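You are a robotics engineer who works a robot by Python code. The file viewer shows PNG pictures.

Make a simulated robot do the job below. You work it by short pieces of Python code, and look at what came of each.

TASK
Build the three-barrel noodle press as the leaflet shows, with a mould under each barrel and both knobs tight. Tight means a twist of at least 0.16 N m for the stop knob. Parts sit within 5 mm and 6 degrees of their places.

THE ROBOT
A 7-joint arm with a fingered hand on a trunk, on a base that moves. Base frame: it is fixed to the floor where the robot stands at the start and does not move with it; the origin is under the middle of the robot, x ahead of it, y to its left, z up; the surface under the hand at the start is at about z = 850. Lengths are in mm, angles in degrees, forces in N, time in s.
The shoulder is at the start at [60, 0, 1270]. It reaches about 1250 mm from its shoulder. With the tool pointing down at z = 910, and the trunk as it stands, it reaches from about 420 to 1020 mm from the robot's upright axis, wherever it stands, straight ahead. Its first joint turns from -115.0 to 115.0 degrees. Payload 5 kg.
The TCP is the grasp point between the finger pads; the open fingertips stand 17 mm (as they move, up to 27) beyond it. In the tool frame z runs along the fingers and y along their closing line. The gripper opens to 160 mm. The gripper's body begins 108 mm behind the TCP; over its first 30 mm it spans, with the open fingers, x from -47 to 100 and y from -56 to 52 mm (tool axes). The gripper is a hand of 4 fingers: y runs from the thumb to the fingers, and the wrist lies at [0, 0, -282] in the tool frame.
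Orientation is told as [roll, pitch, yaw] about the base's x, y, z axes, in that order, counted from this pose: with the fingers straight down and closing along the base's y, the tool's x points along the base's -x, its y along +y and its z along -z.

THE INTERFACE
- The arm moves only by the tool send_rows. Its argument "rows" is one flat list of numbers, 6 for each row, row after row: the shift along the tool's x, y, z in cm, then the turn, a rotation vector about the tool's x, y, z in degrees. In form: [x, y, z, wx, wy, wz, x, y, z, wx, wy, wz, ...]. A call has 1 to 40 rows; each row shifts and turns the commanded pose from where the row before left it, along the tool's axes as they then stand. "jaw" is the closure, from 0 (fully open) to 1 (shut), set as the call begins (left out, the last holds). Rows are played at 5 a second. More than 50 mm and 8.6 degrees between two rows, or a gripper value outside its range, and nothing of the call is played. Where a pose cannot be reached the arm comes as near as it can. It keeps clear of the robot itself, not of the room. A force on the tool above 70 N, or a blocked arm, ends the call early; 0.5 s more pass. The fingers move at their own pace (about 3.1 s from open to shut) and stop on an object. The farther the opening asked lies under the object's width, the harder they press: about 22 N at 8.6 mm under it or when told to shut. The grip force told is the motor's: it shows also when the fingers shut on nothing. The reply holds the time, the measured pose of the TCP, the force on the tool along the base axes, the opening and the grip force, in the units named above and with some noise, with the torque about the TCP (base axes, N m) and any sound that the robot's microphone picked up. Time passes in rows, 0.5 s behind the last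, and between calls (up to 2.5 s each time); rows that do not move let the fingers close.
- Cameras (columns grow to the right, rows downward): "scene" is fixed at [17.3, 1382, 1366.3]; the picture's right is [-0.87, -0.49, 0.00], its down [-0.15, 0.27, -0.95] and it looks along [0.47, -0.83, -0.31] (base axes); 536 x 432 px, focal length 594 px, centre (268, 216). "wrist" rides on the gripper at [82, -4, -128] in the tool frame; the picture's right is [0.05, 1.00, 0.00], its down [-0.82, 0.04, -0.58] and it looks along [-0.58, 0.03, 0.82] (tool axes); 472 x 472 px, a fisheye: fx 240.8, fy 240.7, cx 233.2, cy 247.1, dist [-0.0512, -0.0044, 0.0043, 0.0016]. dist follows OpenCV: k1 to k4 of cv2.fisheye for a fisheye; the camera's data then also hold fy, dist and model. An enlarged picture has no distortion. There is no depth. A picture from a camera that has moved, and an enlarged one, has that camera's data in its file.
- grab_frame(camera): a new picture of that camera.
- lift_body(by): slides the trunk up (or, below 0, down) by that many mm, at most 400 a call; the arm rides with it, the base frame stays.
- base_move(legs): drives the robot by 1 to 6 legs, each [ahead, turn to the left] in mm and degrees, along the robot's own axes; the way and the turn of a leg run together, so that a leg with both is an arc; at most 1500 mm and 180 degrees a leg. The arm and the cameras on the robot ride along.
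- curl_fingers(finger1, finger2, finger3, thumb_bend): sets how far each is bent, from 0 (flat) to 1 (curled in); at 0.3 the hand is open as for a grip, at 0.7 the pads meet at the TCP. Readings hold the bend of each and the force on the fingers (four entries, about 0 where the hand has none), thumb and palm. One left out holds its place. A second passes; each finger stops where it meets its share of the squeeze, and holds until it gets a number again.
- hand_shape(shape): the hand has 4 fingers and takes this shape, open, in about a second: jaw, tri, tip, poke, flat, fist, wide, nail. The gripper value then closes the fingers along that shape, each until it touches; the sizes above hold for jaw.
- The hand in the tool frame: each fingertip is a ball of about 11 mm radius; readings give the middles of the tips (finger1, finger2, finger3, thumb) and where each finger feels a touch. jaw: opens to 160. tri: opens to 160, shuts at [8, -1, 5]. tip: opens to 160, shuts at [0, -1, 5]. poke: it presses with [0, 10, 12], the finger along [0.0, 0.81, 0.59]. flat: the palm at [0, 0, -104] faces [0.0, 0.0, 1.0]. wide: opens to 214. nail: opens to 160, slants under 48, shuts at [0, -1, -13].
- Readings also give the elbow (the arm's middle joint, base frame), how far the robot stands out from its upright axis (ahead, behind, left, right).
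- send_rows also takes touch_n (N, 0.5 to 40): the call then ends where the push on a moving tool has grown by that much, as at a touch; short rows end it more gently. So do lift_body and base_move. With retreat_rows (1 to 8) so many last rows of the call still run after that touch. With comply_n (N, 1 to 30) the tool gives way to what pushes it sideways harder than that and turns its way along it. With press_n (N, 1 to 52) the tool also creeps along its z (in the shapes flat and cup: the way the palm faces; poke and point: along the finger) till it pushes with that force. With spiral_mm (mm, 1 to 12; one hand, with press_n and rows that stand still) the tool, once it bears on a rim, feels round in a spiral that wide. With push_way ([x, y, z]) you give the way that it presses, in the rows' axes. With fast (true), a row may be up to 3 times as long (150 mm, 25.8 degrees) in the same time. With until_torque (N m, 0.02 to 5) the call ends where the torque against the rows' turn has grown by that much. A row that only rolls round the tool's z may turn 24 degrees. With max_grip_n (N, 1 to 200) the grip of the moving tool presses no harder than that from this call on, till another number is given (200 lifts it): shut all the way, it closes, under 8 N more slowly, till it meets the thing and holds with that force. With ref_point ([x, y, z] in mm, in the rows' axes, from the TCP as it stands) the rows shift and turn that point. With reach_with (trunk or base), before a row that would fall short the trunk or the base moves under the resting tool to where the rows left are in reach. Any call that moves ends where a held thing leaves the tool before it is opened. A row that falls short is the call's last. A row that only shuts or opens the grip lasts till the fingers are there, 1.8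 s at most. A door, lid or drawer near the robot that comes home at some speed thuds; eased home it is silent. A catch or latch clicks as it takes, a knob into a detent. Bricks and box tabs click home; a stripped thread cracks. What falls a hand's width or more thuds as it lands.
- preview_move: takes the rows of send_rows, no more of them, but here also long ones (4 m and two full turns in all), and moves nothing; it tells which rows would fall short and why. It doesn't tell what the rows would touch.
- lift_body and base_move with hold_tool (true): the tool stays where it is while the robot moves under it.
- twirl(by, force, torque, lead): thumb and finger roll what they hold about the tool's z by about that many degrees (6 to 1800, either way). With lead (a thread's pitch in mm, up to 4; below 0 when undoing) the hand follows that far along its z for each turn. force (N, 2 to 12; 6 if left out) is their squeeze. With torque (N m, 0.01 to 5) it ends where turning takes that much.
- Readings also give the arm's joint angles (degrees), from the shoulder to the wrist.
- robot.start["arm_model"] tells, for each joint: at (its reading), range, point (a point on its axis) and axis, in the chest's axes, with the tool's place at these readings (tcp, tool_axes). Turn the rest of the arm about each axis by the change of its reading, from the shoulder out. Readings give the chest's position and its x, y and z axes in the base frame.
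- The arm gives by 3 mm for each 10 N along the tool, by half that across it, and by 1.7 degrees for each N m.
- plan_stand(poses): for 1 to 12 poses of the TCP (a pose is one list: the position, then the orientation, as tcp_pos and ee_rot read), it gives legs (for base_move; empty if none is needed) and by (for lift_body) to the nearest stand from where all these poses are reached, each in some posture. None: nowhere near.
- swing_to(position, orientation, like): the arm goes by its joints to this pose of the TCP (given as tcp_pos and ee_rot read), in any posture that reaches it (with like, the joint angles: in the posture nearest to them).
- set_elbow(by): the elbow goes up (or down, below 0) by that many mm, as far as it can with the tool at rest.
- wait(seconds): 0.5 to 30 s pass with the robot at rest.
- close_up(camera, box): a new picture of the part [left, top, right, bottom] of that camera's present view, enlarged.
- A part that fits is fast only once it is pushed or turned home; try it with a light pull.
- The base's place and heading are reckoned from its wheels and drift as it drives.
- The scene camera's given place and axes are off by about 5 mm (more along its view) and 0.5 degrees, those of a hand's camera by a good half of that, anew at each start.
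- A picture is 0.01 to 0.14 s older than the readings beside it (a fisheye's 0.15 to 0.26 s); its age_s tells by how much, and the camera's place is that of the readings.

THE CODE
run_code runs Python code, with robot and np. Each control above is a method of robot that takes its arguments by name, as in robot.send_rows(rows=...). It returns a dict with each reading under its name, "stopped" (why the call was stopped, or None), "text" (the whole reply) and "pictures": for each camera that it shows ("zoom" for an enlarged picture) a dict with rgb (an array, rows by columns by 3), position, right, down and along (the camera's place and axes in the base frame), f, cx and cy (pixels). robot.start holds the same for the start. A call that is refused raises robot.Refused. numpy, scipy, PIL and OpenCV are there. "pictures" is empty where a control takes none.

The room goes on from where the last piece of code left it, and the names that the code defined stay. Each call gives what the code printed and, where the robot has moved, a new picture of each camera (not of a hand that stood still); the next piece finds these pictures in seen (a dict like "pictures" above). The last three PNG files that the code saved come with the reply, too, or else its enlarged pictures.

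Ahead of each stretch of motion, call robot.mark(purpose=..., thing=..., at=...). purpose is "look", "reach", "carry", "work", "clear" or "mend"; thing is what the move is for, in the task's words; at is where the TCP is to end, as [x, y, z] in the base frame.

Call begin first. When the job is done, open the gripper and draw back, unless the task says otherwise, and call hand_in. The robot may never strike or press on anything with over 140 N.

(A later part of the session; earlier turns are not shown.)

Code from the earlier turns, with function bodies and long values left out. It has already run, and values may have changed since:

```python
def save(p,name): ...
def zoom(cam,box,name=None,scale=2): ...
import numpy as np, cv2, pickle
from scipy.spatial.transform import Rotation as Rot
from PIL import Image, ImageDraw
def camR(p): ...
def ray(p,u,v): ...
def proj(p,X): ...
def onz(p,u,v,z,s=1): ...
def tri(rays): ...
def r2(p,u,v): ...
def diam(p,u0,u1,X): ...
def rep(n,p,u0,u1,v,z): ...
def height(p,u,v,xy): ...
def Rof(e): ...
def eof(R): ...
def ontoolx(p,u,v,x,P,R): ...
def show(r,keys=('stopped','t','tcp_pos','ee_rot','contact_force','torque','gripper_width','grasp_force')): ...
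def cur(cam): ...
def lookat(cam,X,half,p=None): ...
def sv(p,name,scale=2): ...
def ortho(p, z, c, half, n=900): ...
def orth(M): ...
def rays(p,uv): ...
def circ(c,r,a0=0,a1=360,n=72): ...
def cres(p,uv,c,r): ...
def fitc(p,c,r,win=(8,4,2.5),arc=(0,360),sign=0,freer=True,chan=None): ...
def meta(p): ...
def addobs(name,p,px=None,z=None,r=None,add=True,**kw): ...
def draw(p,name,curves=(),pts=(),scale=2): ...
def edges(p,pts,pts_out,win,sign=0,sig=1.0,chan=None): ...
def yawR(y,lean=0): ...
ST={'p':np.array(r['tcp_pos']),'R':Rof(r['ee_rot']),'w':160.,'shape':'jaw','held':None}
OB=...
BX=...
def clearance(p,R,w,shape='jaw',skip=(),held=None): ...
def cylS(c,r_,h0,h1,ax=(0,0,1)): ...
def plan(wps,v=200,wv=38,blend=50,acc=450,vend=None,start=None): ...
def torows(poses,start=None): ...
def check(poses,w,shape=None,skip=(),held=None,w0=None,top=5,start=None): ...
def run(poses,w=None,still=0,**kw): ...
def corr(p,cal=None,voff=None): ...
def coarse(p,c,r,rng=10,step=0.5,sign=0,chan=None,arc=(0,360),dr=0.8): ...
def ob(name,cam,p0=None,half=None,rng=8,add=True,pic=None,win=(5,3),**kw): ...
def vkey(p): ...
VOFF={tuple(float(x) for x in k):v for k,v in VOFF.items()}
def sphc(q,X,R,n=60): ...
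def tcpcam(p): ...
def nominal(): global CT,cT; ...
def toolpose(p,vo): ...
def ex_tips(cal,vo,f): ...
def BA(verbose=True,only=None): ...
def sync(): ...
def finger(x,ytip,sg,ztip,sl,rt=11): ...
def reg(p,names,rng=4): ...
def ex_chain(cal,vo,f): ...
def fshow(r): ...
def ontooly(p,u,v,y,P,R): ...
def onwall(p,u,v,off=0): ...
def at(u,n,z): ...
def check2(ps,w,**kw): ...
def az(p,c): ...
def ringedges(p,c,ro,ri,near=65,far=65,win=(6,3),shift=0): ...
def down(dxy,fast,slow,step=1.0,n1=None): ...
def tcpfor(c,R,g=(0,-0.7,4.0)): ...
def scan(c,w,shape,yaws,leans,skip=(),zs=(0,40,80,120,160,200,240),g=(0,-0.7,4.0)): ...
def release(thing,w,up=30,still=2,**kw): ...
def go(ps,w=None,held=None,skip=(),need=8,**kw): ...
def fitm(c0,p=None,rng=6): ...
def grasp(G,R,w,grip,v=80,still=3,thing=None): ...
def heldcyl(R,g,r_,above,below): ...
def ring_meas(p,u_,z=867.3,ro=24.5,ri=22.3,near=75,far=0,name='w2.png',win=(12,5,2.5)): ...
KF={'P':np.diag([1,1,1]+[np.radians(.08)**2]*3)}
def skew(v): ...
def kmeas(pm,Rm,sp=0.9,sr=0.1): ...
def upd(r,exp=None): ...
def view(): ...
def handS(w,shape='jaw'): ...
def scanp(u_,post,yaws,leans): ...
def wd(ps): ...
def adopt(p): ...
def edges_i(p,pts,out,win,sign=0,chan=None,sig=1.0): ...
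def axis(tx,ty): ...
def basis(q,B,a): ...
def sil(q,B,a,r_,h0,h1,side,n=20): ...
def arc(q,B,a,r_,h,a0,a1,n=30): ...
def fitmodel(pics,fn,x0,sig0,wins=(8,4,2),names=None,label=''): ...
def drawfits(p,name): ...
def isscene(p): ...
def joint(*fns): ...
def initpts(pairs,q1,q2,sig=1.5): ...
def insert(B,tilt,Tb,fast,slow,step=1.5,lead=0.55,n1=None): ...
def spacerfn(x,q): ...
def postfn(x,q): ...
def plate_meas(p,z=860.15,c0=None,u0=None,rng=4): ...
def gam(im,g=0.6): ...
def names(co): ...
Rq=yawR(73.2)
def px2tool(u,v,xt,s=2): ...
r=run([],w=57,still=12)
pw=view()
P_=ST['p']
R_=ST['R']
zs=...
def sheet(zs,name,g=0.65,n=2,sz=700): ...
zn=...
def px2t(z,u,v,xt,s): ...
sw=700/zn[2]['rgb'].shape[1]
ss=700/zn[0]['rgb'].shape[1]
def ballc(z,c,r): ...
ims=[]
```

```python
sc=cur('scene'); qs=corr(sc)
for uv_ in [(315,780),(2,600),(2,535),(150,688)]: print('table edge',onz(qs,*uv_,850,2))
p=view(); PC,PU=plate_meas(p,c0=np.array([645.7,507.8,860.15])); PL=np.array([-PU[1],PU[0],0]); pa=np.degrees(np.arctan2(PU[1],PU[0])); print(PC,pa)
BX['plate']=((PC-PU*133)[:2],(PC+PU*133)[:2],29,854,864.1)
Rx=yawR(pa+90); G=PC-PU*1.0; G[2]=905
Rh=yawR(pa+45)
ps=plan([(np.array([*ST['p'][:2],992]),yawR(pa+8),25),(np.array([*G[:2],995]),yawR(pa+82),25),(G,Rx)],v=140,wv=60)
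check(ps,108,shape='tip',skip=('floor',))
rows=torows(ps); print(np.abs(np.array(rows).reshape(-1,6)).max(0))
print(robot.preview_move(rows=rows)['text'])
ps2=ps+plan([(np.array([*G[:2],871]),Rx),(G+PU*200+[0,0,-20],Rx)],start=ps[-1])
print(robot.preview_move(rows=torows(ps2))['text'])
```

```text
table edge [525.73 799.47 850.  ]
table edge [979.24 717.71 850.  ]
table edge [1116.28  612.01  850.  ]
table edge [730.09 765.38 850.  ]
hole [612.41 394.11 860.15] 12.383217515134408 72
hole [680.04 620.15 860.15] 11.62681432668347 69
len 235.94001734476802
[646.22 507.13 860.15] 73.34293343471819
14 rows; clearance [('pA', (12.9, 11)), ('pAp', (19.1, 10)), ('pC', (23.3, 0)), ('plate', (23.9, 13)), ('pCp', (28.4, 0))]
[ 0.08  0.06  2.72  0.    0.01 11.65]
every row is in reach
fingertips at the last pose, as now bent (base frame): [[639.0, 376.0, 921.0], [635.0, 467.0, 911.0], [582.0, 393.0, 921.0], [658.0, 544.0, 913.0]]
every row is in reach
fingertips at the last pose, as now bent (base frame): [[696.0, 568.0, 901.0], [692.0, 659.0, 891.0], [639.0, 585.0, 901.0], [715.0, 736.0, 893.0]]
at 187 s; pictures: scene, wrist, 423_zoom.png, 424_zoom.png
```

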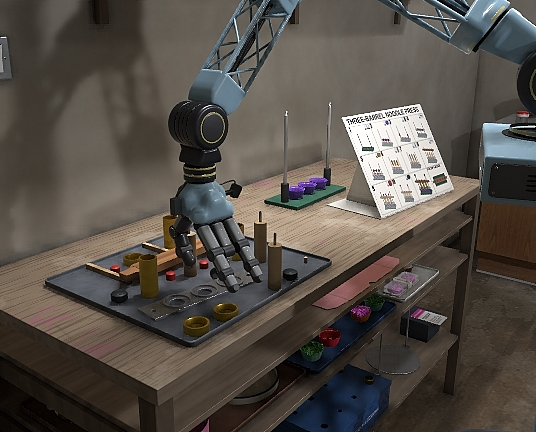

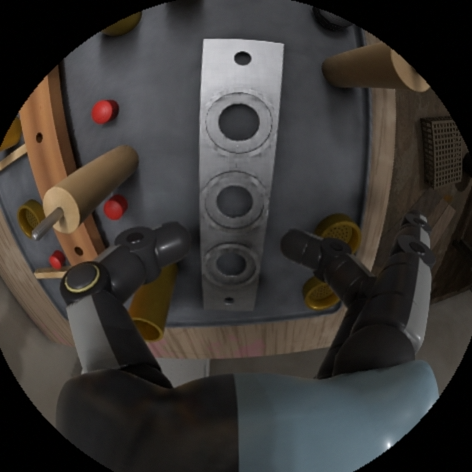

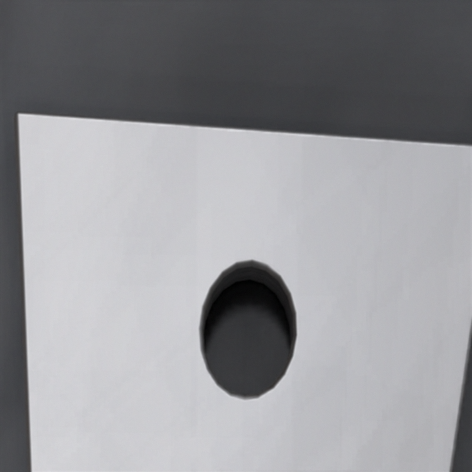

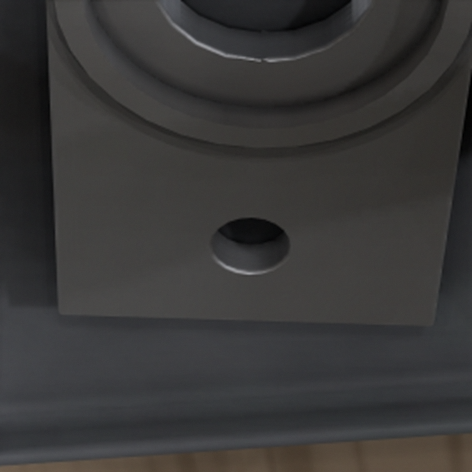

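```python
G[2]=893
ps=plan([(np.array([*ST['p'][:2],985]),yawR(pa+12),30),(np.array([*G[:2],988]),yawR(pa+80),30),(G,Rx)],v=150,wv=40)
robot.mark(purpose='mend',thing='plate',at=G.tolist())
r=go(ps,w=108,still=5); print(r['fingertips'],r['joint angles'])
pw=view(); sv(pw,'w.png')
c,u=plate_meas(pw); print(c,np.degrees(np.arctan2(u[1],u[0])),ST['p'])
z=lookat('scene',[646,506,880],110); sv(z,'s.png')
```

```text
16 rows; clearance [('pA', (9.1, 13)), ('plate', (11.9, 15)), ('pAp', (14.4, 12)), ('pC', (23.5, 0)), ('pCp', (28.6, 0))]
t 191.0 tcp [646.7, 503.9, 893.5] [0.4, -0.1, 163.2] F [-0.3, -0.08, -0.1] T [-0.01, -0.02, -0.01] w 105.7 grip 0.0 [0.0, 0.0, 0.0, 0.1, 0.0, 0.0] 
   dev [ 0.76 -2.27  0.5  -0.35  0.21 -0.14] est [646.28 505.15 893.24]
[[29.6, 125.7, -14.3], [-0.2, 63.4, 6.5], [-29.7, 125.5, -15.5], [0.2, -66.1, 4.4]] [12.3, 64.6, 51.5, 102.4, -66.9, 50.5, -169.9]
hole [613.14 394.85 860.15] 11.944095339025903 72
hole [680.18 619.52 860.15] 11.62781608176863 63
len 234.45455515454734
[646.66 507.19 860.15] 73.38481744829237 [645.69 505.28 893.19]
at 191 s; pictures: scene, wrist, w.png, s.png
```

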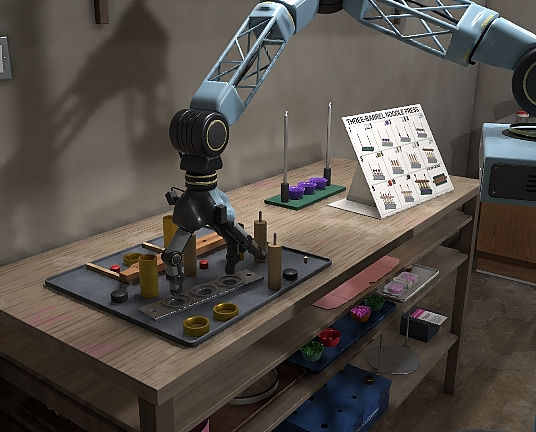

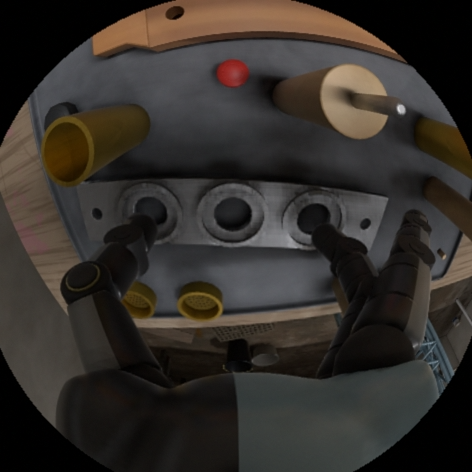

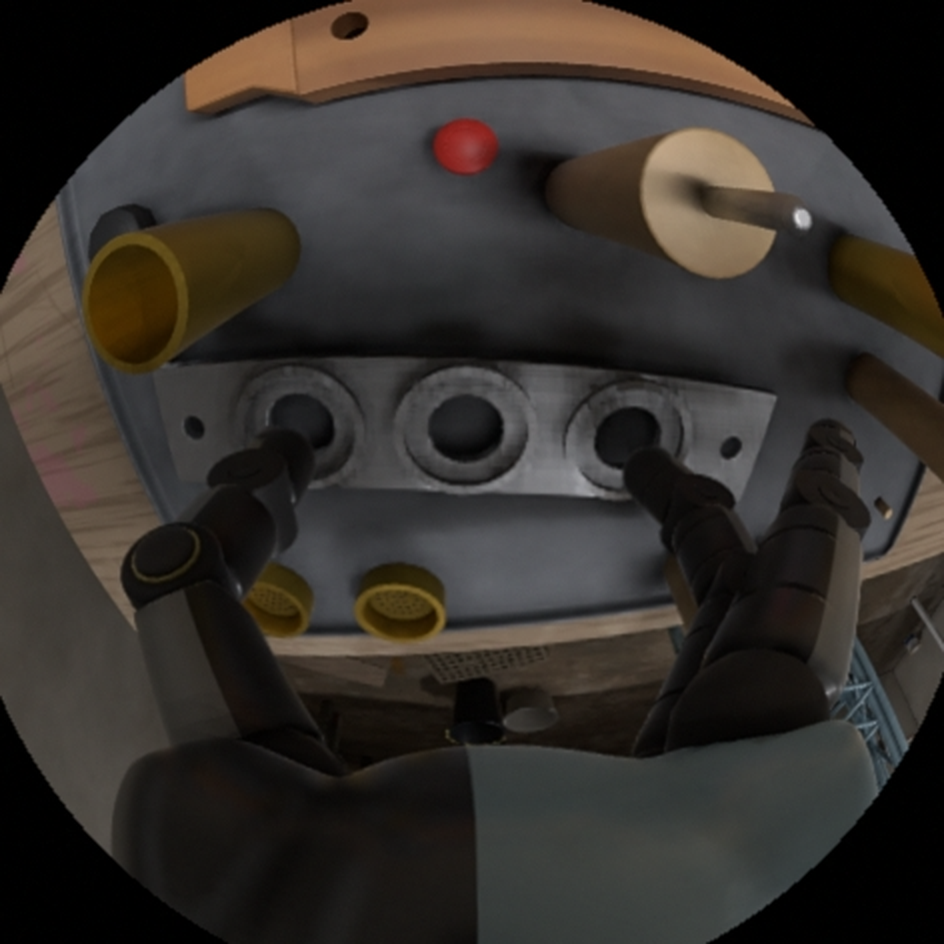

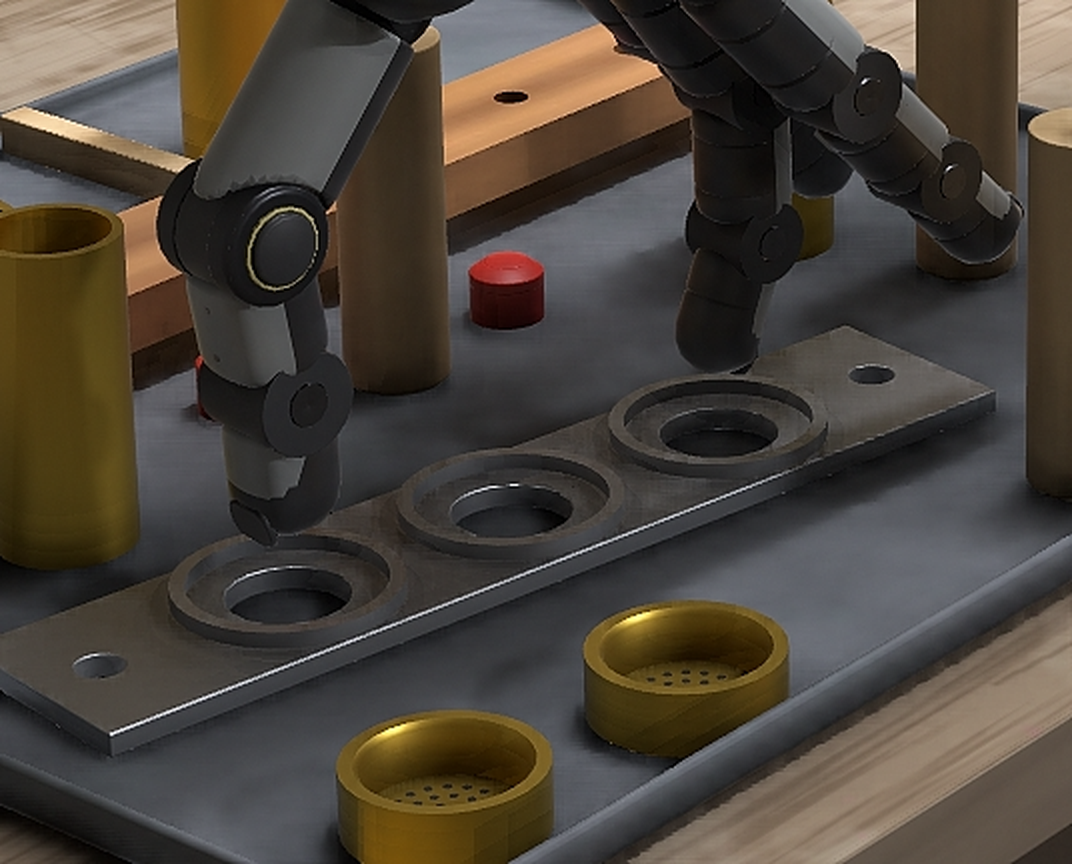

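```python
P_=ST['p'];R_=ST['R']
zn=[lookat('scene',P_+R_@[0,-67,2],22),lookat('scene',P_+R_@[0,65,0],24),lookat('wrist',P_+R_@[0,-67,2],26,pw),lookat('wrist',P_+R_@[0,66,2],26,pw)]
sheet(zn,'u.png',0.5)
```

```text
at 191 s; pictures: u.png
```

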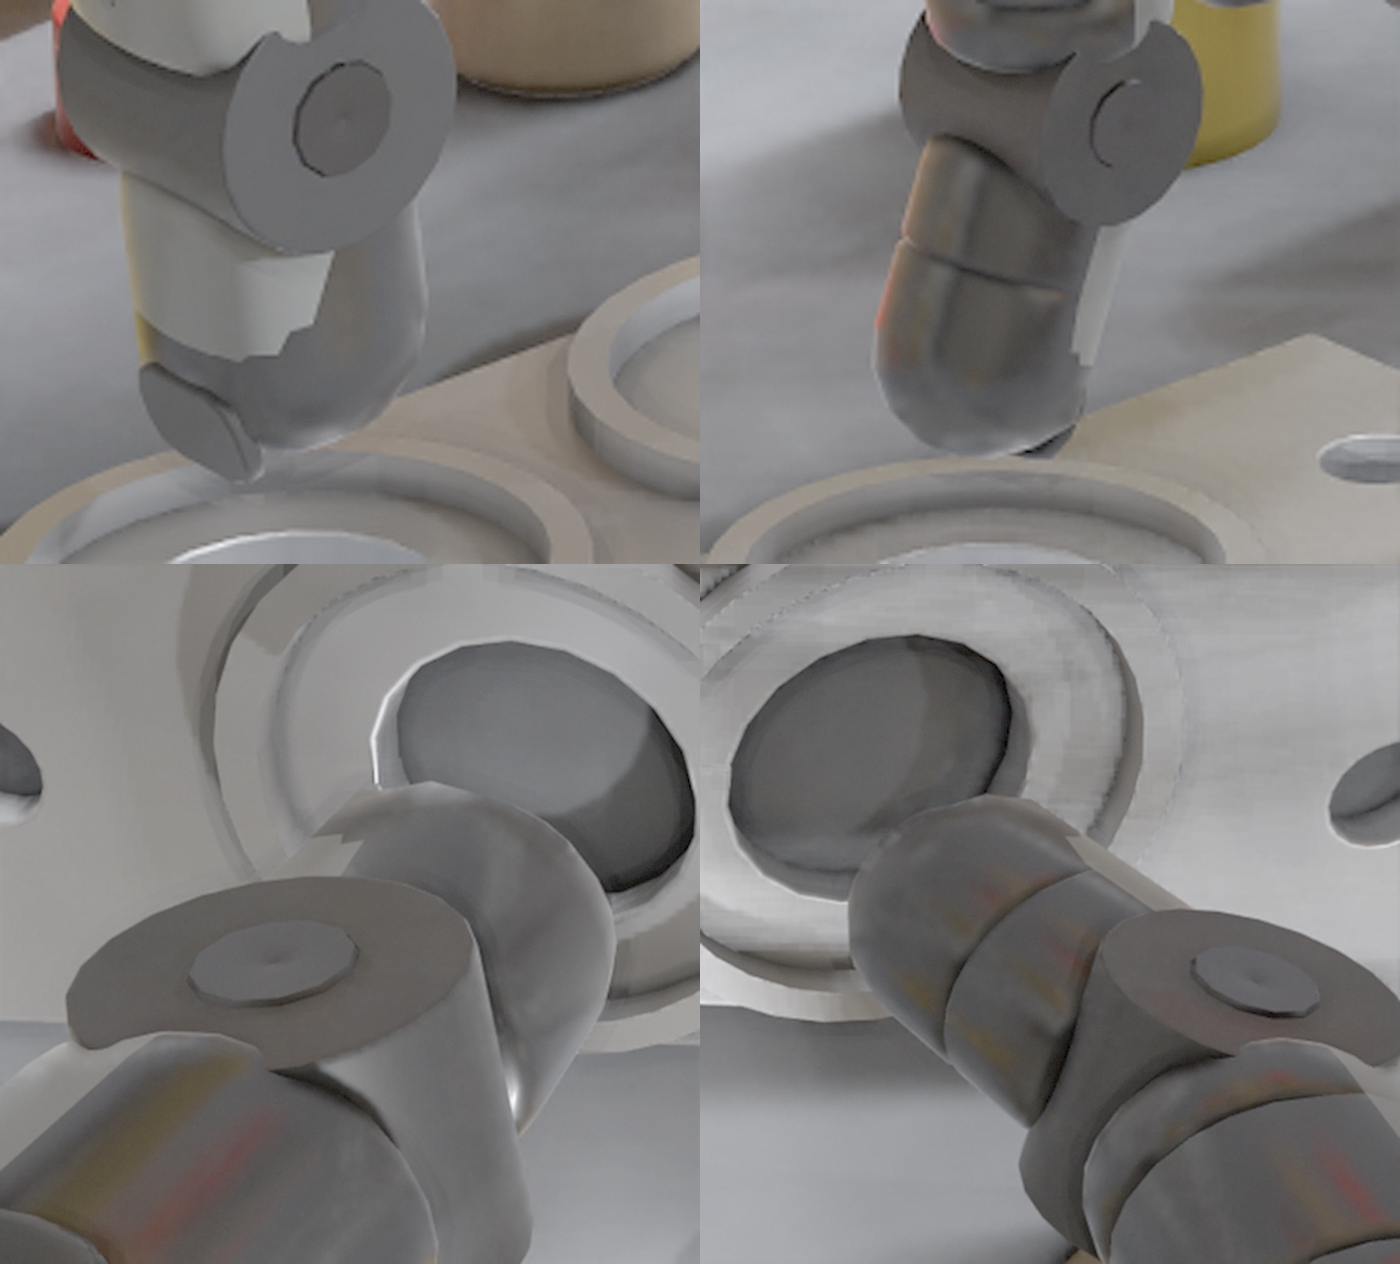

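```python
PC,PU=c,u; PL=np.array([-PU[1],PU[0],0])
G=PC-PU*1.2
robot.mark(purpose='reach',thing='plate',at=[G[0],G[1],871.5])
ps=down(G[:2]-ST['p'][:2],ST['p'][2]-875,5,step=1.0)
ps=[(p_,Rx) for p_,_ in ps]
r=run(ps,touch_n=3)
ps=[(ST['p']-PU*k,Rx) for k in (1,2,3,4)]
r=run(ps,w=142,still=5); print(r['fingertips'],r['bend'])
z=lookat('scene',[646,506,875],110); sv(z,'s.png')
```

```text
t 193.5 tcp [647.3, 506.5, 872.9] [-0.2, -0.1, 163.2] F [-0.5, -0.5, 0.5] T [-0.07, 0.03, -0.02] w 105.7 grip 0.1 [0.0, 1.1, 0.0, 0.1, 0.1, 0.1] STOP: stopped in row 9: the force on the tool changed by as much as was asked; the commanded pos
   dev [ 0.98  0.46  2.9   0.22  0.04 -0.14] est [646.58 506.12 872.86]
    ['touch: [-, [2.5, 67.4, 18.3], -, -]']
t 195.7 tcp [644.8, 502.5, 876.1] [0.4, -0.2, 163.7] F [-0.02, 0.97, 5.6] T [-0.28, -0.04, 0.11] w 133.5 grip 0.0 [0.0, 22.1, 0.0, 0.0, 20.1, 0.0] 
   dev [-0.64  0.21  3.24 -0.33  0.31  0.36] est [645.26 502.31 874.5 ]
    ['touch: [-, [-5.6, 78.1, 16.0], -, [8.4, -83.1, 14.4]]']
[[29.6, 125.7, -14.3], [-0.1, 70.9, 9.0], [-29.7, 125.5, -15.5], [-0.3, -73.9, 5.7]] [0.01, 0.39, 0.01, 0.38]
at 197 s; pictures: scene, wrist, s.png
```

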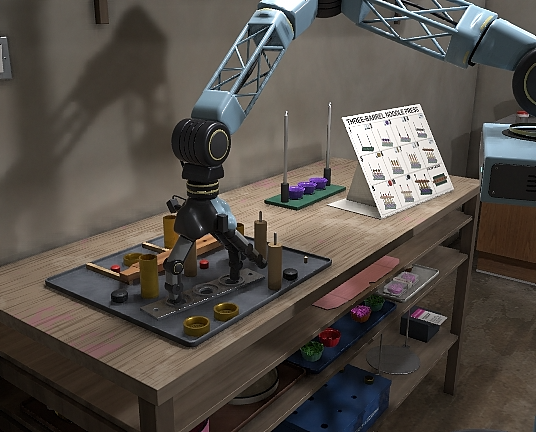

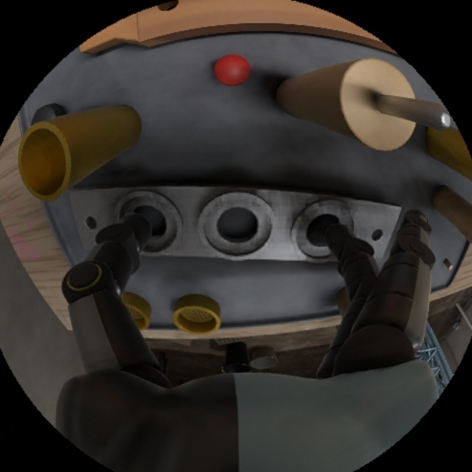

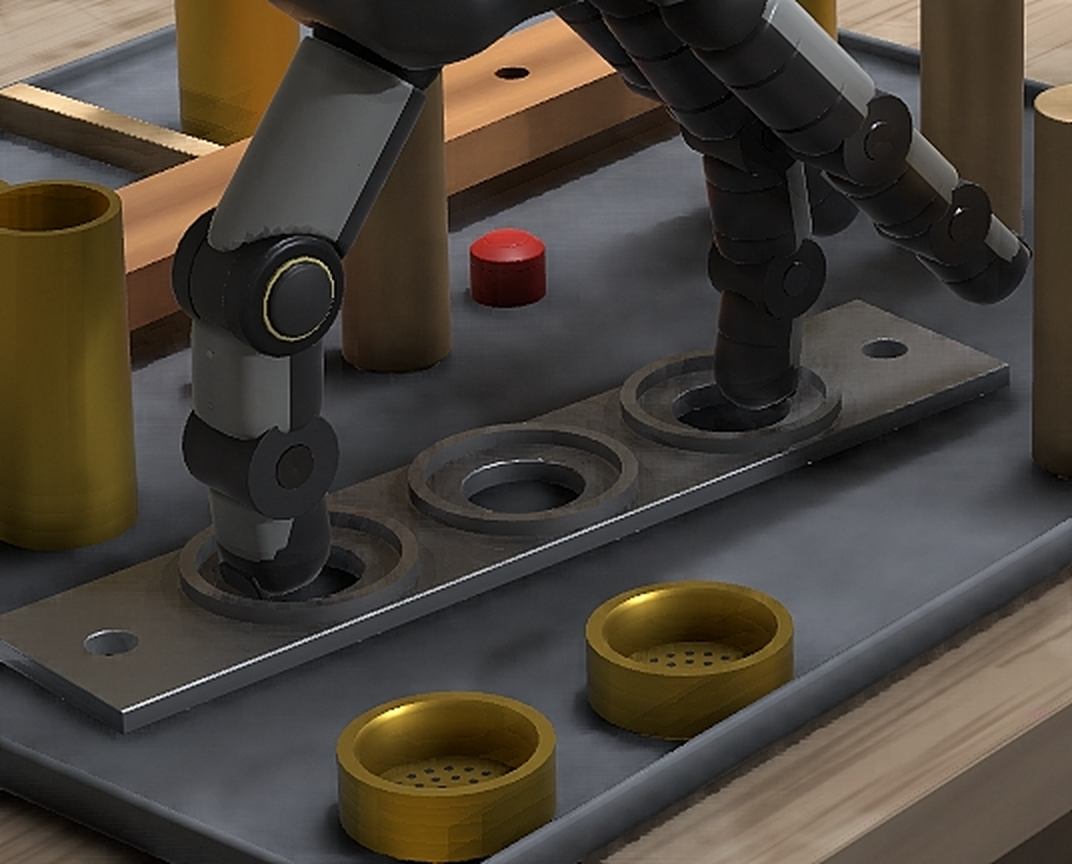

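```python
ST['p']=np.array([645.4,502.3,872.9]); ST['R']=Rx.copy(); KF['P']=np.diag([.05,.05,.02]+[np.radians(.02)**2]*3)
CP,CR=ST['p'].copy(),ST['R'].copy()
def cmd(poses,still=0,**kw):
    """run poses, keeping the commanded pose as the estimate (for loaded moves)"""
    r=run(poses,still=still,**kw)
    if poses and not r['stopped']: ST['p'],ST['R']=np.array(poses[-1][0],float),poses[-1][1]
    elif not poses and not r['stopped']: pass
    return r
def tipped(deg,piv,p0=None,R_=None):
    Q=Rot.from_rotvec(-PL*np.radians(deg)).as_matrix(); p0=CP if p0 is None else p0; R_=CR if R_ is None else R_
    return (piv+Q@(p0-piv),Q@R_)
def split(r):
    Fz=r['mean force'][2]; T_=np.array(r['torque'])@(-PL)   # + : thumb side pushed up
    ft=(T_*1000+78*Fz)/161; print('   vertical on thumb %.1f, on finger %.1f'%(ft,Fz-ft),r['fingertips'][1],r['fingertips'][3])
piv=CP-PU*80; piv[2]=855
robot.mark(purpose='work',thing='plate',at=tipped(1.4,piv)[0].tolist())
for k in (1,2,3):
    print(tipped(.36*k,piv)[0])
    r=cmd([tipped(.36*k,piv)],still=4); split(r)
    if r['stopped'] or r['finger forces'][4]<12: break
z=lookat('scene',[670,590,865],50); sv(z,'s.png')
```

```text
[645.37 502.19 873.4 ]
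t 199.4 tcp [646.2, 503.2, 876.9] [-0.5, 0.2, 163.8] F [0.2, 1.89, 7.47] T [-0.01, 0.06, 0.04] w 131.7 grip 0.2 [0.0, 24.7, 0.0, 0.1, 22.8, 0.0] 
   dev [ 0.83  1.01  3.5   0.08 -0.23  0.46] est [646.03 503.   876.2 ]
    ['touch: [-, [-5.6, 83.8, 15.4], -, [-8.2, -77.3, 17.0]]']
   vertical on thumb 3.5, on finger 4.0 [-0.4, 77.8, 6.5] [0.0, -71.4, 5.0]
[645.33 502.08 873.9 ]
t 200.9 tcp [646.2, 503.2, 877.0] [-0.5, 0.2, 163.8] F [0.35, 2.32, 7.39] T [0.0, 0.05, 0.02] w 132.0 grip 0.0 [0.1, 24.9, 0.0, 0.0, 22.6, 0.1] 
   dev [ 0.87  1.12  3.1  -0.27 -0.13  0.46] est [645.72 502.58 875.28]
    ['touch: [-, [-6.0, 83.8, 15.8], -, [-7.6, -77.8, 17.9]]']
   vertical on thumb 3.5, on finger 3.9 [-0.4, 77.8, 6.5] [0.0, -71.4, 5.0]
[645.3  501.96 874.4 ]
t 202.8 tcp [645.2, 499.4, 876.3] [-0.6, 0.2, 163.8] F [-0.42, -1.08, 2.17] T [-0.41, 0.13, -0.03] w 144.7 grip 0.1 [0.0, 4.9, 0.1, 0.0, 0.0, 0.0] 
   dev [-0.1  -2.56  1.9  -0.52 -0.06  0.46] est [645.27 501.17 874.99]
    ['touch: [-, [-1.1, 89.7, 13.7], -, -]']
   vertical on thumb -1.6, on finger 3.8 [0.4, 85.7, 4.3] [-0.5, -83.2, 3.4]
at 203 s; pictures: scene, wrist, s.png
```

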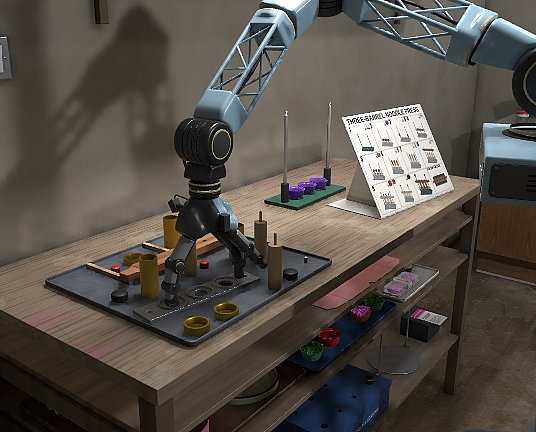

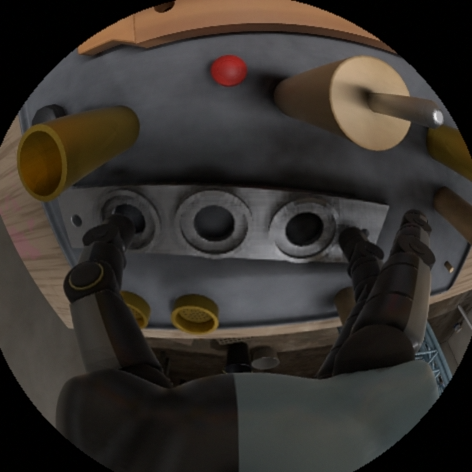

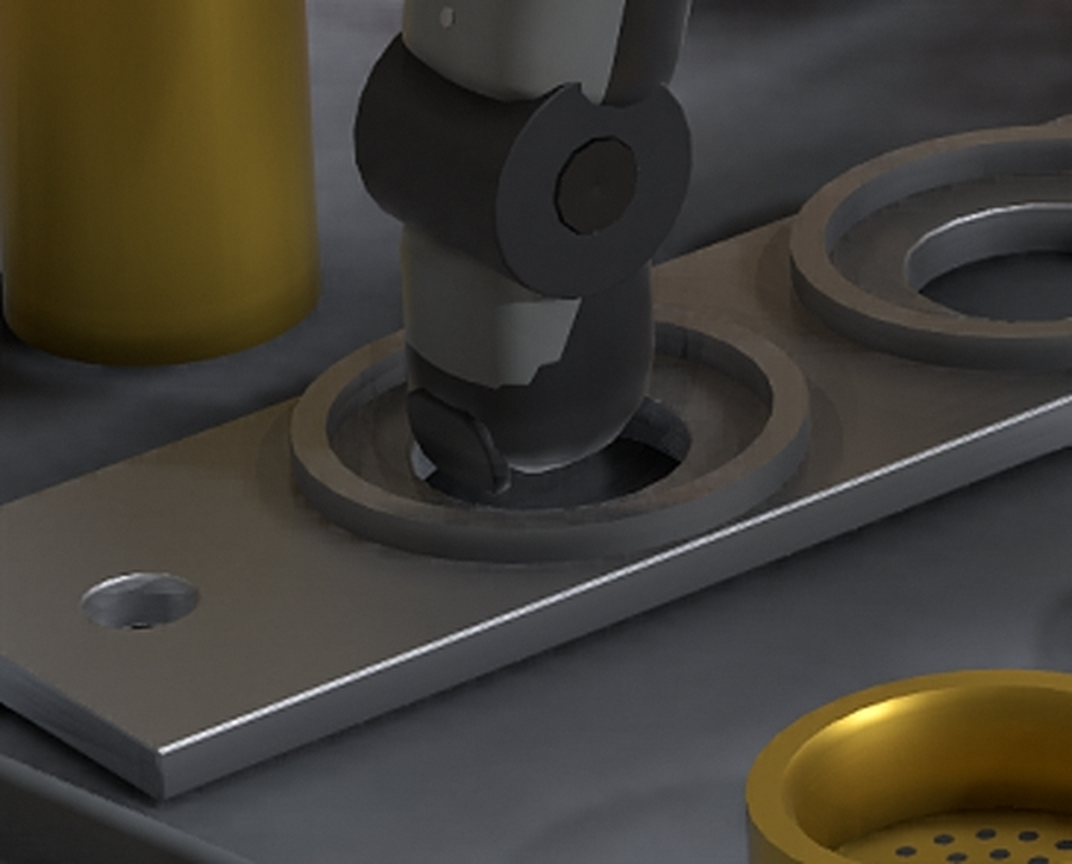

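```python
pw=view(); c,u=plate_meas(pw,c0=PC+PU*15,rng=7); print(c,np.degrees(np.arctan2(u[1],u[0])),(c-PC)@PU,ST['p'])
CP,CR=tipped(1.08,piv); ST['p'],ST['R']=CP.copy(),CR.copy()
robot.mark(purpose='mend',thing='plate',at=(CP-PU*30).tolist())
def drag(poses):
    r=cmd(poses,still=12); Fm=np.array(r['mean force']); print('   along PU %.2f  lateral %.2f  z %.2f'%(Fm@PU,Fm@PL,Fm[2])); return r
r=drag([(CP-PU*k+[0,0,-min(k,6)*.25],CR) for k in (2,4,6,8,10,11,12,12.5,13)])
z=lookat('scene',[646,506,875],110); sv(z,'s.png')
```

```text
hole [617.27 403.6  860.15] 11.876771762798413 34
hole [684.77 627.5  860.15] 11.564155948475838 66
len 233.8611872060616
[651.02 515.55 860.15] 73.22315036088028 9.261969782918207 [645.11 501.56 875.4 ]
t 207.2 tcp [642.1, 489.1, 876.9] [0.0, 0.0, 163.9] F [0.32, 2.05, 7.97] T [-0.66, 0.22, -0.04] w 143.2 grip 0.0 [0.1, 10.5, 0.0, 0.0, 0.0, 0.0] 
   dev [ 0.52 -0.41  4.   -1.04  0.3   0.56] est [642.08 489.11 876.78]
    ['touch: [-, [-4.3, 89.3, 16.0], -, -]']
   along PU 2.06  lateral 0.28  z 7.97
at 207 s; pictures: scene, wrist, s.png
```

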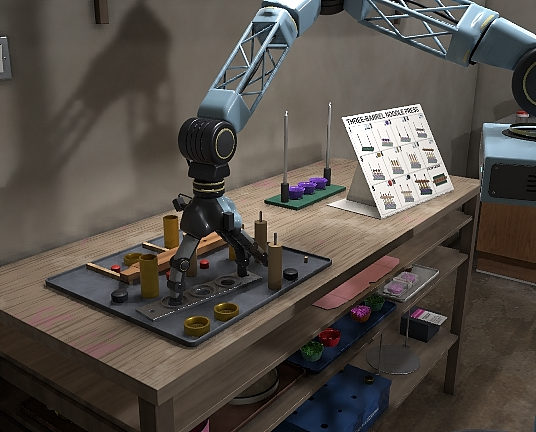

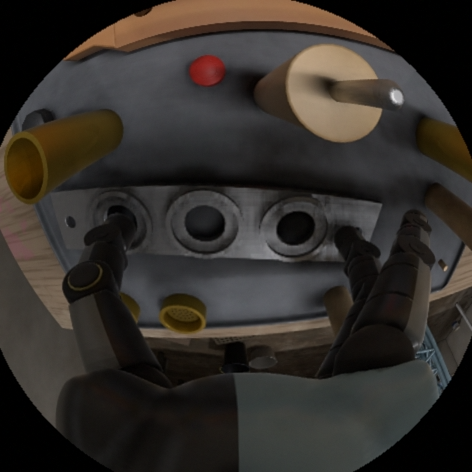

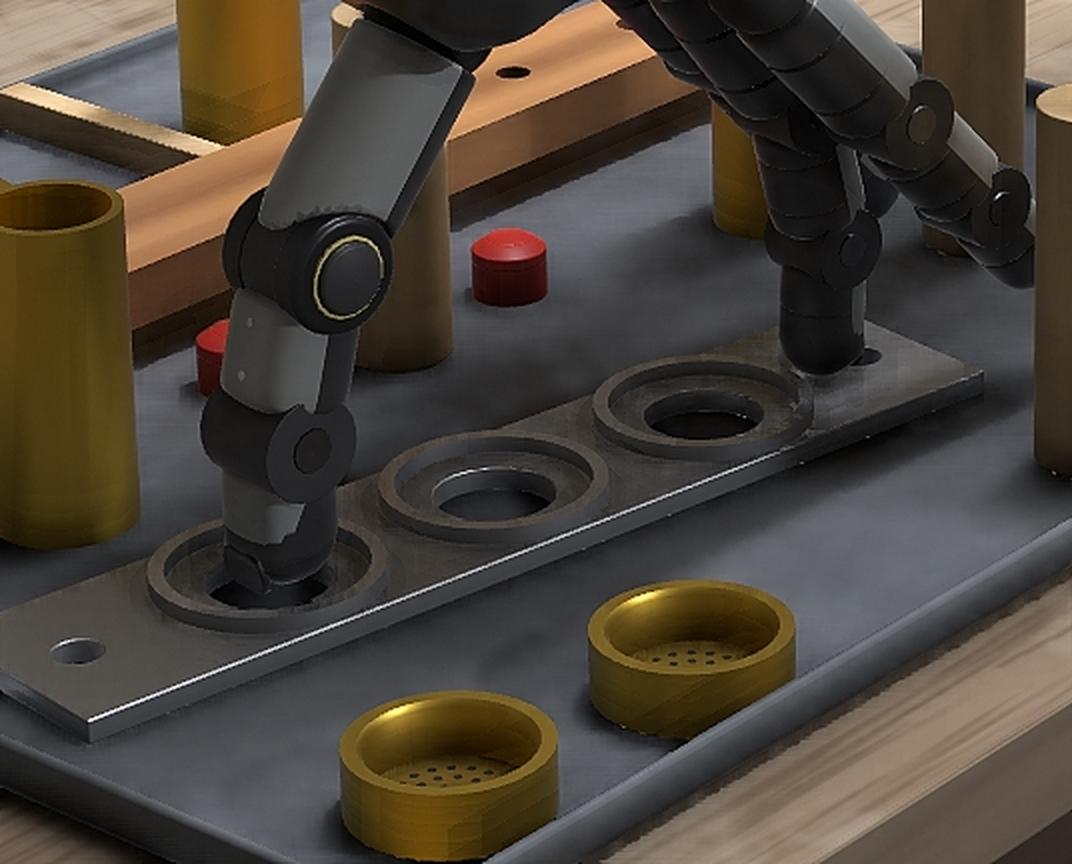

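```python
def handS2(w,yi):
    y=w/2+10.5; sf=(160-w)*.29+6; st=-20+(160-w)*.34
    zi=np.interp(yi,[88,92,100,108,123],[6.5,5,2,-1,-13])
    o=finger(0,y+2,-1,4,st,12)+finger(0,y,1,6,sf)
    for x in(-30,30): o+=finger(x,yi,1,zi,np.interp(yi,[90,123],[0,-33]))
    o+=[[x,yy,z,12] for x in np.linspace(-38,38,4) for yy in np.linspace(-45,45,4) for z in(-116,)]
    o+=[[x,yy,z,10] for x in(60,75,88,98) for yy in(-12,4) for z in(-125,)]
    return np.array(o)
SS=np.vstack([handS2(62,112),handS2(50,100),handS2(46,88)])
def clr(Sx,p,R,skip=()):
    X=Sx[:,:3]@R.T+p; ra=Sx[:,3]; res={}
    sd=lambda dr,dz: np.hypot(np.maximum(dr,0),np.maximum(dz,0))+np.minimum(np.maximum(dr,dz),0)
    for n,(x,y,r_,z0,z1) in OB.items():
        if n in skip or abs(y-p[1])>300: continue
        res[n]=(sd(np.hypot(X[:,0]-x,X[:,1]-y)-r_,np.maximum(z0-X[:,2],X[:,2]-z1))-ra).min()
    for n,(A_,B_,hw,z0,z1) in BX.items():
        if n in skip: continue
        A_=np.array(A_,float);B_=np.array(B_,float);L=np.linalg.norm(B_-A_);e=(B_-A_)/L;dd=X[:,:2]-(A_+B_)/2
        res[n]=(sd(sd(np.abs(dd@e)-L/2,np.abs(dd@[e[1],-e[0]])-hw),np.maximum(z0-X[:,2],X[:,2]-z1))-ra).min()
    return res
def plateclr(c,a):
    e=np.array([np.cos(np.radians(a)),np.sin(np.radians(a))]); l=np.array([-e[1],e[0]]); o={}
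    for n,v in OB.items():
        d=np.array(v[:2])-c[:2]; du,dl=abs(d@e)-133,abs(d@l)-29; o[n]=np.hypot(max(du,0),max(dl,0))+min(max(du,dl),0)-v[2]
    cs=np.array([c[:2]+e*su+l*sl for su in(-133,133) for sl in(-29,29)])
    o['rimL']=(675-(cs[:,0]-548.5)*54/406-cs[:,1]).min()-3; o['rimF']=(cs[:,0]-(493.5+(cs[:,1]-234)*55/441)).min()-3
    return o
res=[]
for a in (62,67,73,78,83,88,93,98):
  best=[]
  for x in range(600,700,4):
    for y in range(420,530,4):
        c_0=np.array([x,y,873.]); pc=plateclr(c_0,a); m=min(pc.values())
        if m<4: continue
        for fl in (0,180):
            h=clr(SS,c_0,yawR(a-fl),skip=('plate','gbase')); n=min(h,key=h.get); best.append((round(float(min(h[n],m)),1),x,y,fl,n,min(pc,key=pc.get)))
  print(a,sorted(best,reverse=True)[:3])
for ps_ in (168,173,178,183):
    print(ps_,robot.preview_move(rows=torows([(np.array([654,490,873.]),yawR(ps_))]))['text'].split('\n')[0])
```

```text
62 [(7.4, 644, 432, 0, 'pA', 'pB'), (6.2, 640, 436, 0, 'rimF', 'bL'), (5.6, 644, 436, 0, 'rimF', 'bL')]
67 [(4.8, 640, 440, 0, 'rimF', 'bL'), (2.9, 636, 440, 0, 'rimF', 'bL'), (2.6, 636, 444, 0, 'rimF', 'bL')]
73 [(0.0, 628, 456, 0, 'rimF', 'pB'), (0.0, 628, 452, 0, 'rimF', 'pB'), (0.0, 628, 448, 0, 'rimF', 'pB')]
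78 [(2.2, 612, 472, 180, 'c2', 'k1'), (0.1, 632, 480, 0, 'rimF', 'pB'), (0.0, 628, 480, 0, 'rimF', 'k1')]
83 [(3.5, 640, 484, 0, 'pC', 'pB'), (3.4, 676, 484, 0, 'd1', 'bL'), (3.4, 604, 464, 180, 'pC', 'd1')]
88 [(7.5, 668, 488, 0, 'pCp', 'pC'), (7.5, 664, 484, 0, 'pC', 'bR'), (7.4, 652, 488, 0, 'd1', 'bR')]
93 [(11.6, 660, 492, 0, 'd1', 'pC'), (11.2, 660, 488, 0, 'pCp', 'pC'), (10.4, 660, 484, 0, 'pCp', 'bR')]
98 [(11.4, 660, 492, 0, 'rimF', 'c2'), (10.9, 660, 496, 0, 'rimF', 'c2'), (10.4, 660, 500, 0, 'rimF', 'c2')]
168 every row is in reach
173 every row is in reach
178 would fall short: row 1 (row 1: joint 7 at its end (1 is at the shoulder); short by 6.0 mm and 7.0 degrees; another posture of the arm reaches the last pose; with reach_with the robot looks for a place from which the rows are in reach)
183 would fall short: row 1 (row 1: joint 7 at its end (1 is at the shoulder); short by 7.0 mm and 12.0 degrees; another posture of the arm reaches the last pose; with reach_with the robot looks for a place from which the rows are in reach)
at 207 s; pictures: scene, wrist
```

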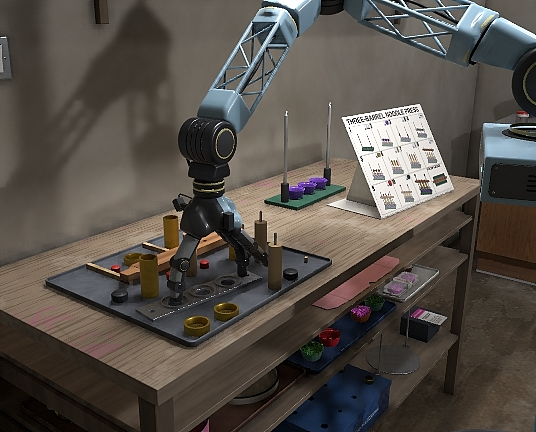

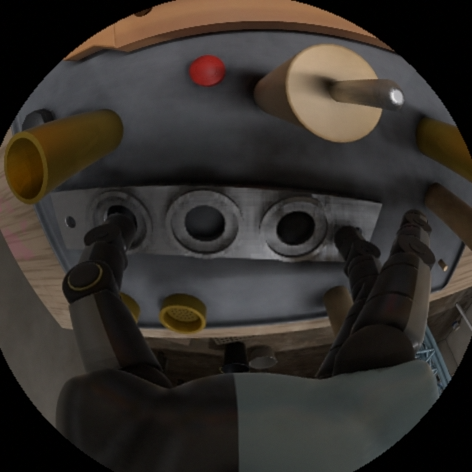

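```python
PC,PU=c.copy(),u.copy(); PL=np.array([-PU[1],PU[0],0])
def rolled(yaw,deg):
    """deg>0: thumb side lower"""
    R_=yawR(yaw); return Rot.from_rotvec(R_[:,0]*np.radians(-deg)).as_matrix()@R_
def tipat(X,R_,g): return np.array(X,float)-R_@np.array(g,float)
gT=[0,-83.2,3.4]
Rr=rolled(163.3,4.0); print('thumb/finger dz',(Rr@gT)[2],(Rr@[0,85,5])[2])
H1=PC+PU*66
print('thumb now',ST['pm']+ST['Rm']@gT,'hole',H1)
a_=tipat([*H1[:2],874.5],Rr,gT); b_=tipat([*H1[:2],869.0],Rr,gT)
ps=plan([(a_,Rr,3),(b_,Rr)],v=25,wv=15,acc=100,start=(CP-PU*13+[0,0,-1.5],CR))
ST['p'],ST['R']=CP-PU*13+[0,0,-1.5],CR
ps+=[(b_-PU*k,Rr) for k in (3,6,9,12,15,18,20,21.5,22.5,23)]
check(ps,144,shape='tip',skip=('plate','floor'))
robot.mark(purpose='mend',thing='plate',at=ps[-1][0].tolist())
r=drag(ps)
z=lookat('scene',[646,506,875],110); sv(z,'s.png')
```

```text
thumb/finger dz -9.195456386394627 0.9414800169515282
thumb now [665.17 569.04 873.5 ] hole [670.07 578.74 860.15]
15 rows; clearance [('pA', (16.2, 0)), ('pCp', (17.5, 0)), ('pB', (22.2, 14)), ('k1', (23.6, 0)), ('pAp', (28.3, 0))]
t 212.7 tcp [639.5, 477.4, 879.6] [3.7, 0.0, 163.7] F [0.36, 0.96, 1.96] T [0.16, -0.06, 0.01] w 142.0 grip 0.0 [0.1, 0.1, 0.0, 0.0, 2.2, 0.1] 
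   dev [-0.15 -0.05  1.4   0.29 -0.09  0.4 ] est [639.59 477.42 878.89]
    ['touch: [-, -, -, [0.4, -77.4, 13.1]]']
   along PU 1.02  lateral -0.07  z 1.96
at 213 s; pictures: scene, wrist, s.png
```

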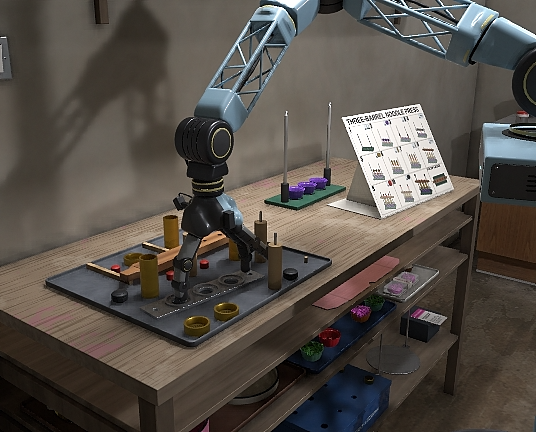

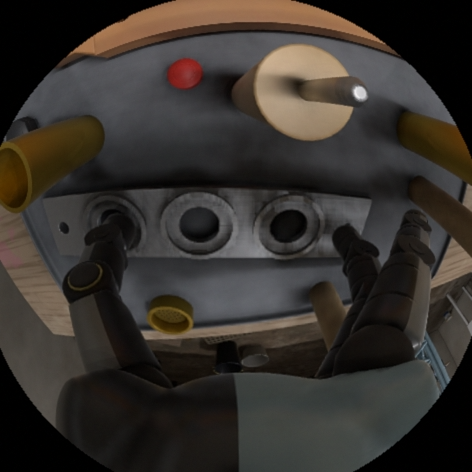

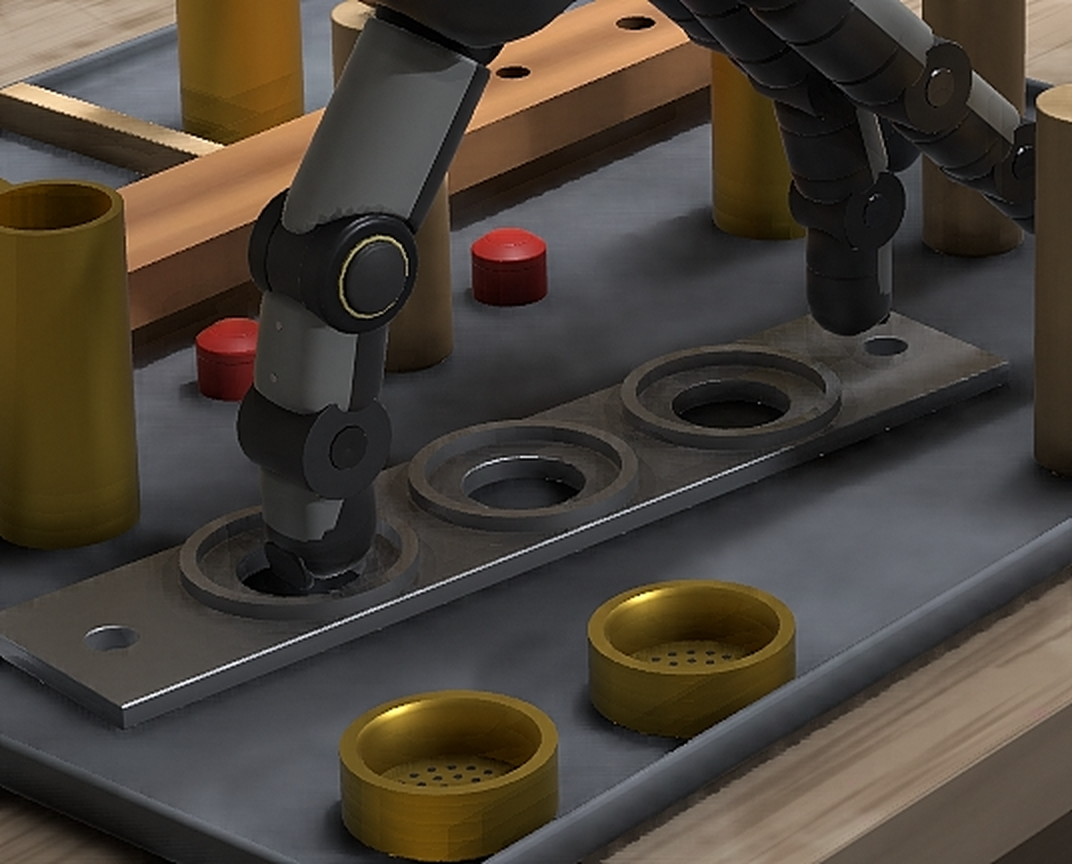

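```python
pw=view(); c,u=plate_meas(pw,c0=PC-PU*14,rng=6); print(c,np.degrees(np.arctan2(u[1],u[0])))
PC,PU=c.copy(),u.copy(); PL=np.array([-PU[1],PU[0],0])
def simdrag(c,a,s,target,r2=9000,n=200):
    c=np.array(c[:2],float); a=np.radians(a)
    for k in range(n):
        e=np.array([np.cos(a),np.sin(a)]); l=np.array([-e[1],e[0]]); d=(np.array(target[:2])-(c+e*s))/(n-k)
        vl=d@l/(1+s*s/r2); c=c+e*(d@e)+l*vl; a+=vl*s/r2
    return c,np.degrees(a)
pa=np.degrees(np.arctan2(PU[1],PU[0]))
T1=np.array([648,561.,0]); 
for r2_ in (6000,12000):
    c1_,a1=simdrag(PC,pa,66,T1,r2_); print(c1_,a1,simdrag(c1_,a1,-66,[663.5,426],r2_),min(plateclr(c1_,a1).items(),key=lambda x:x[1]))
c1_,a1=simdrag(PC,pa,66,T1); H2=np.r_[c1_-66*np.array([np.cos(np.radians(a1)),np.sin(np.radians(a1))]),0]
H1=PC+PU*66; d=T1-H1; d[2]=0; d/=np.linalg.norm(d)
CP=b_-PU*23; ST['p'],ST['R']=CP.copy(),Rr
th=lambda X,z_: tipat([X[0],X[1],z_],Rr,gT)
R2=rolled(170,-6.0); gF=[0,61,6.3]
ps=plan([(th(H1,868.0),Rr,3),(th(T1+d*7.0,868.0),Rr)],v=35,acc=120)
robot.mark(purpose='mend',thing='plate',at=ps[-1][0].tolist())
r=drag(ps)
ps=plan([(th(T1+d*3,885),Rr,6),(tipat([H2[0],H2[1],881],R2,gF),R2)],v=70,wv=30,acc=200)
check(ps,100,shape='tip',skip=('plate','floor'))
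r=run(ps[:2]); r=run(ps[2:],w=100,still=4); print(r['fingertips'])
pw=view(); c,u=plate_meas(pw,c0=np.r_[c1_,860.15],u0=np.array([np.cos(np.radians(a1)),np.sin(np.radians(a1)),0]),rng=7); print(c,np.degrees(np.arctan2(u[1],u[0])))
z=lookat('scene',[646,506,875],110); sv(z,'s.png')
```

```text
hole [611.67 390.11 860.15] 12.716116517400117 8
hole [679.99 612.86 860.15] 11.540791442301769 63
len 232.99901853009024
[645.83 501.49 860.15] 72.9492592527508
[635.08 496.28] 78.7087240899869 (array([659.06, 491.85]), np.float64(93.86136799464124)) ('rimL', np.float64(28.422405936812424))
[632.66 496.81] 76.56356347101385 (array([666.57, 491.93]), np.float64(87.3316394251304)) ('k1', np.float64(26.468034685883964))
t 216.4 tcp [618.5, 480.4, 878.8] [3.9, 0.0, 163.6] F [0.48, 0.48, 0.81] T [0.01, -0.03, -0.01] w 141.5 grip 0.0 [0.0, 0.0, 0.1, 0.0, 1.1, 0.1] 
   dev [ 1.13  0.1   1.6   0.1  -0.03  0.3 ] est [617.68 480.31 877.63]
    ['touch: [-, -, -, [-3.2, -77.9, 12.6]]']
   along PU 0.60  lateral -0.32  z 0.81
5 rows; clearance [('pA', (-3.9, 0)), ('pAp', (6.3, 0)), ('k1', (16.3, 0)), ('pCp', (23.4, 0)), ('pB', (29.4, 2))]
t 217.3 tcp [621.5, 481.7, 891.8] [4.1, -0.1, 163.7] F [0.3, 0.5, 0.2] T [-0.04, 0.02, -0.02] w 141.9 grip 0.1 [0.1, 0.0, 0.0, 0.0, 0.0, 0.0] 
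   dev [ 0.68  0.41  0.78 -0.38  0.2   0.19] est [620.98 481.39 891.2 ]
t 219.1 tcp [629.2, 490.3, 894.5] [-6.1, -0.1, 170.3] F [-0.05, 0.19, 0.23] T [-0.01, -0.02, 0.0] w 101.2 grip 0.0 [0.0, 0.0, 0.0, 0.0, 0.0, 0.0] 
   dev [-0.4  -0.98  0.86  0.12  0.08  0.3 ] est [629.49 491.01 893.88]
[[30.0, 124.1, -14.1], [-0.2, 60.1, 5.9], [-29.8, 122.8, -13.4], [0.1, -63.5, 5.0]]
hole [612.86 383.83 860.15] 12.03795258205467 65
hole [657.25 615.44 860.15] 11.761950795442887 68
len 235.83229511816688
[635.06 499.64 860.15] 79.14996261631663
at 219 s; pictures: scene, wrist, s.png
```

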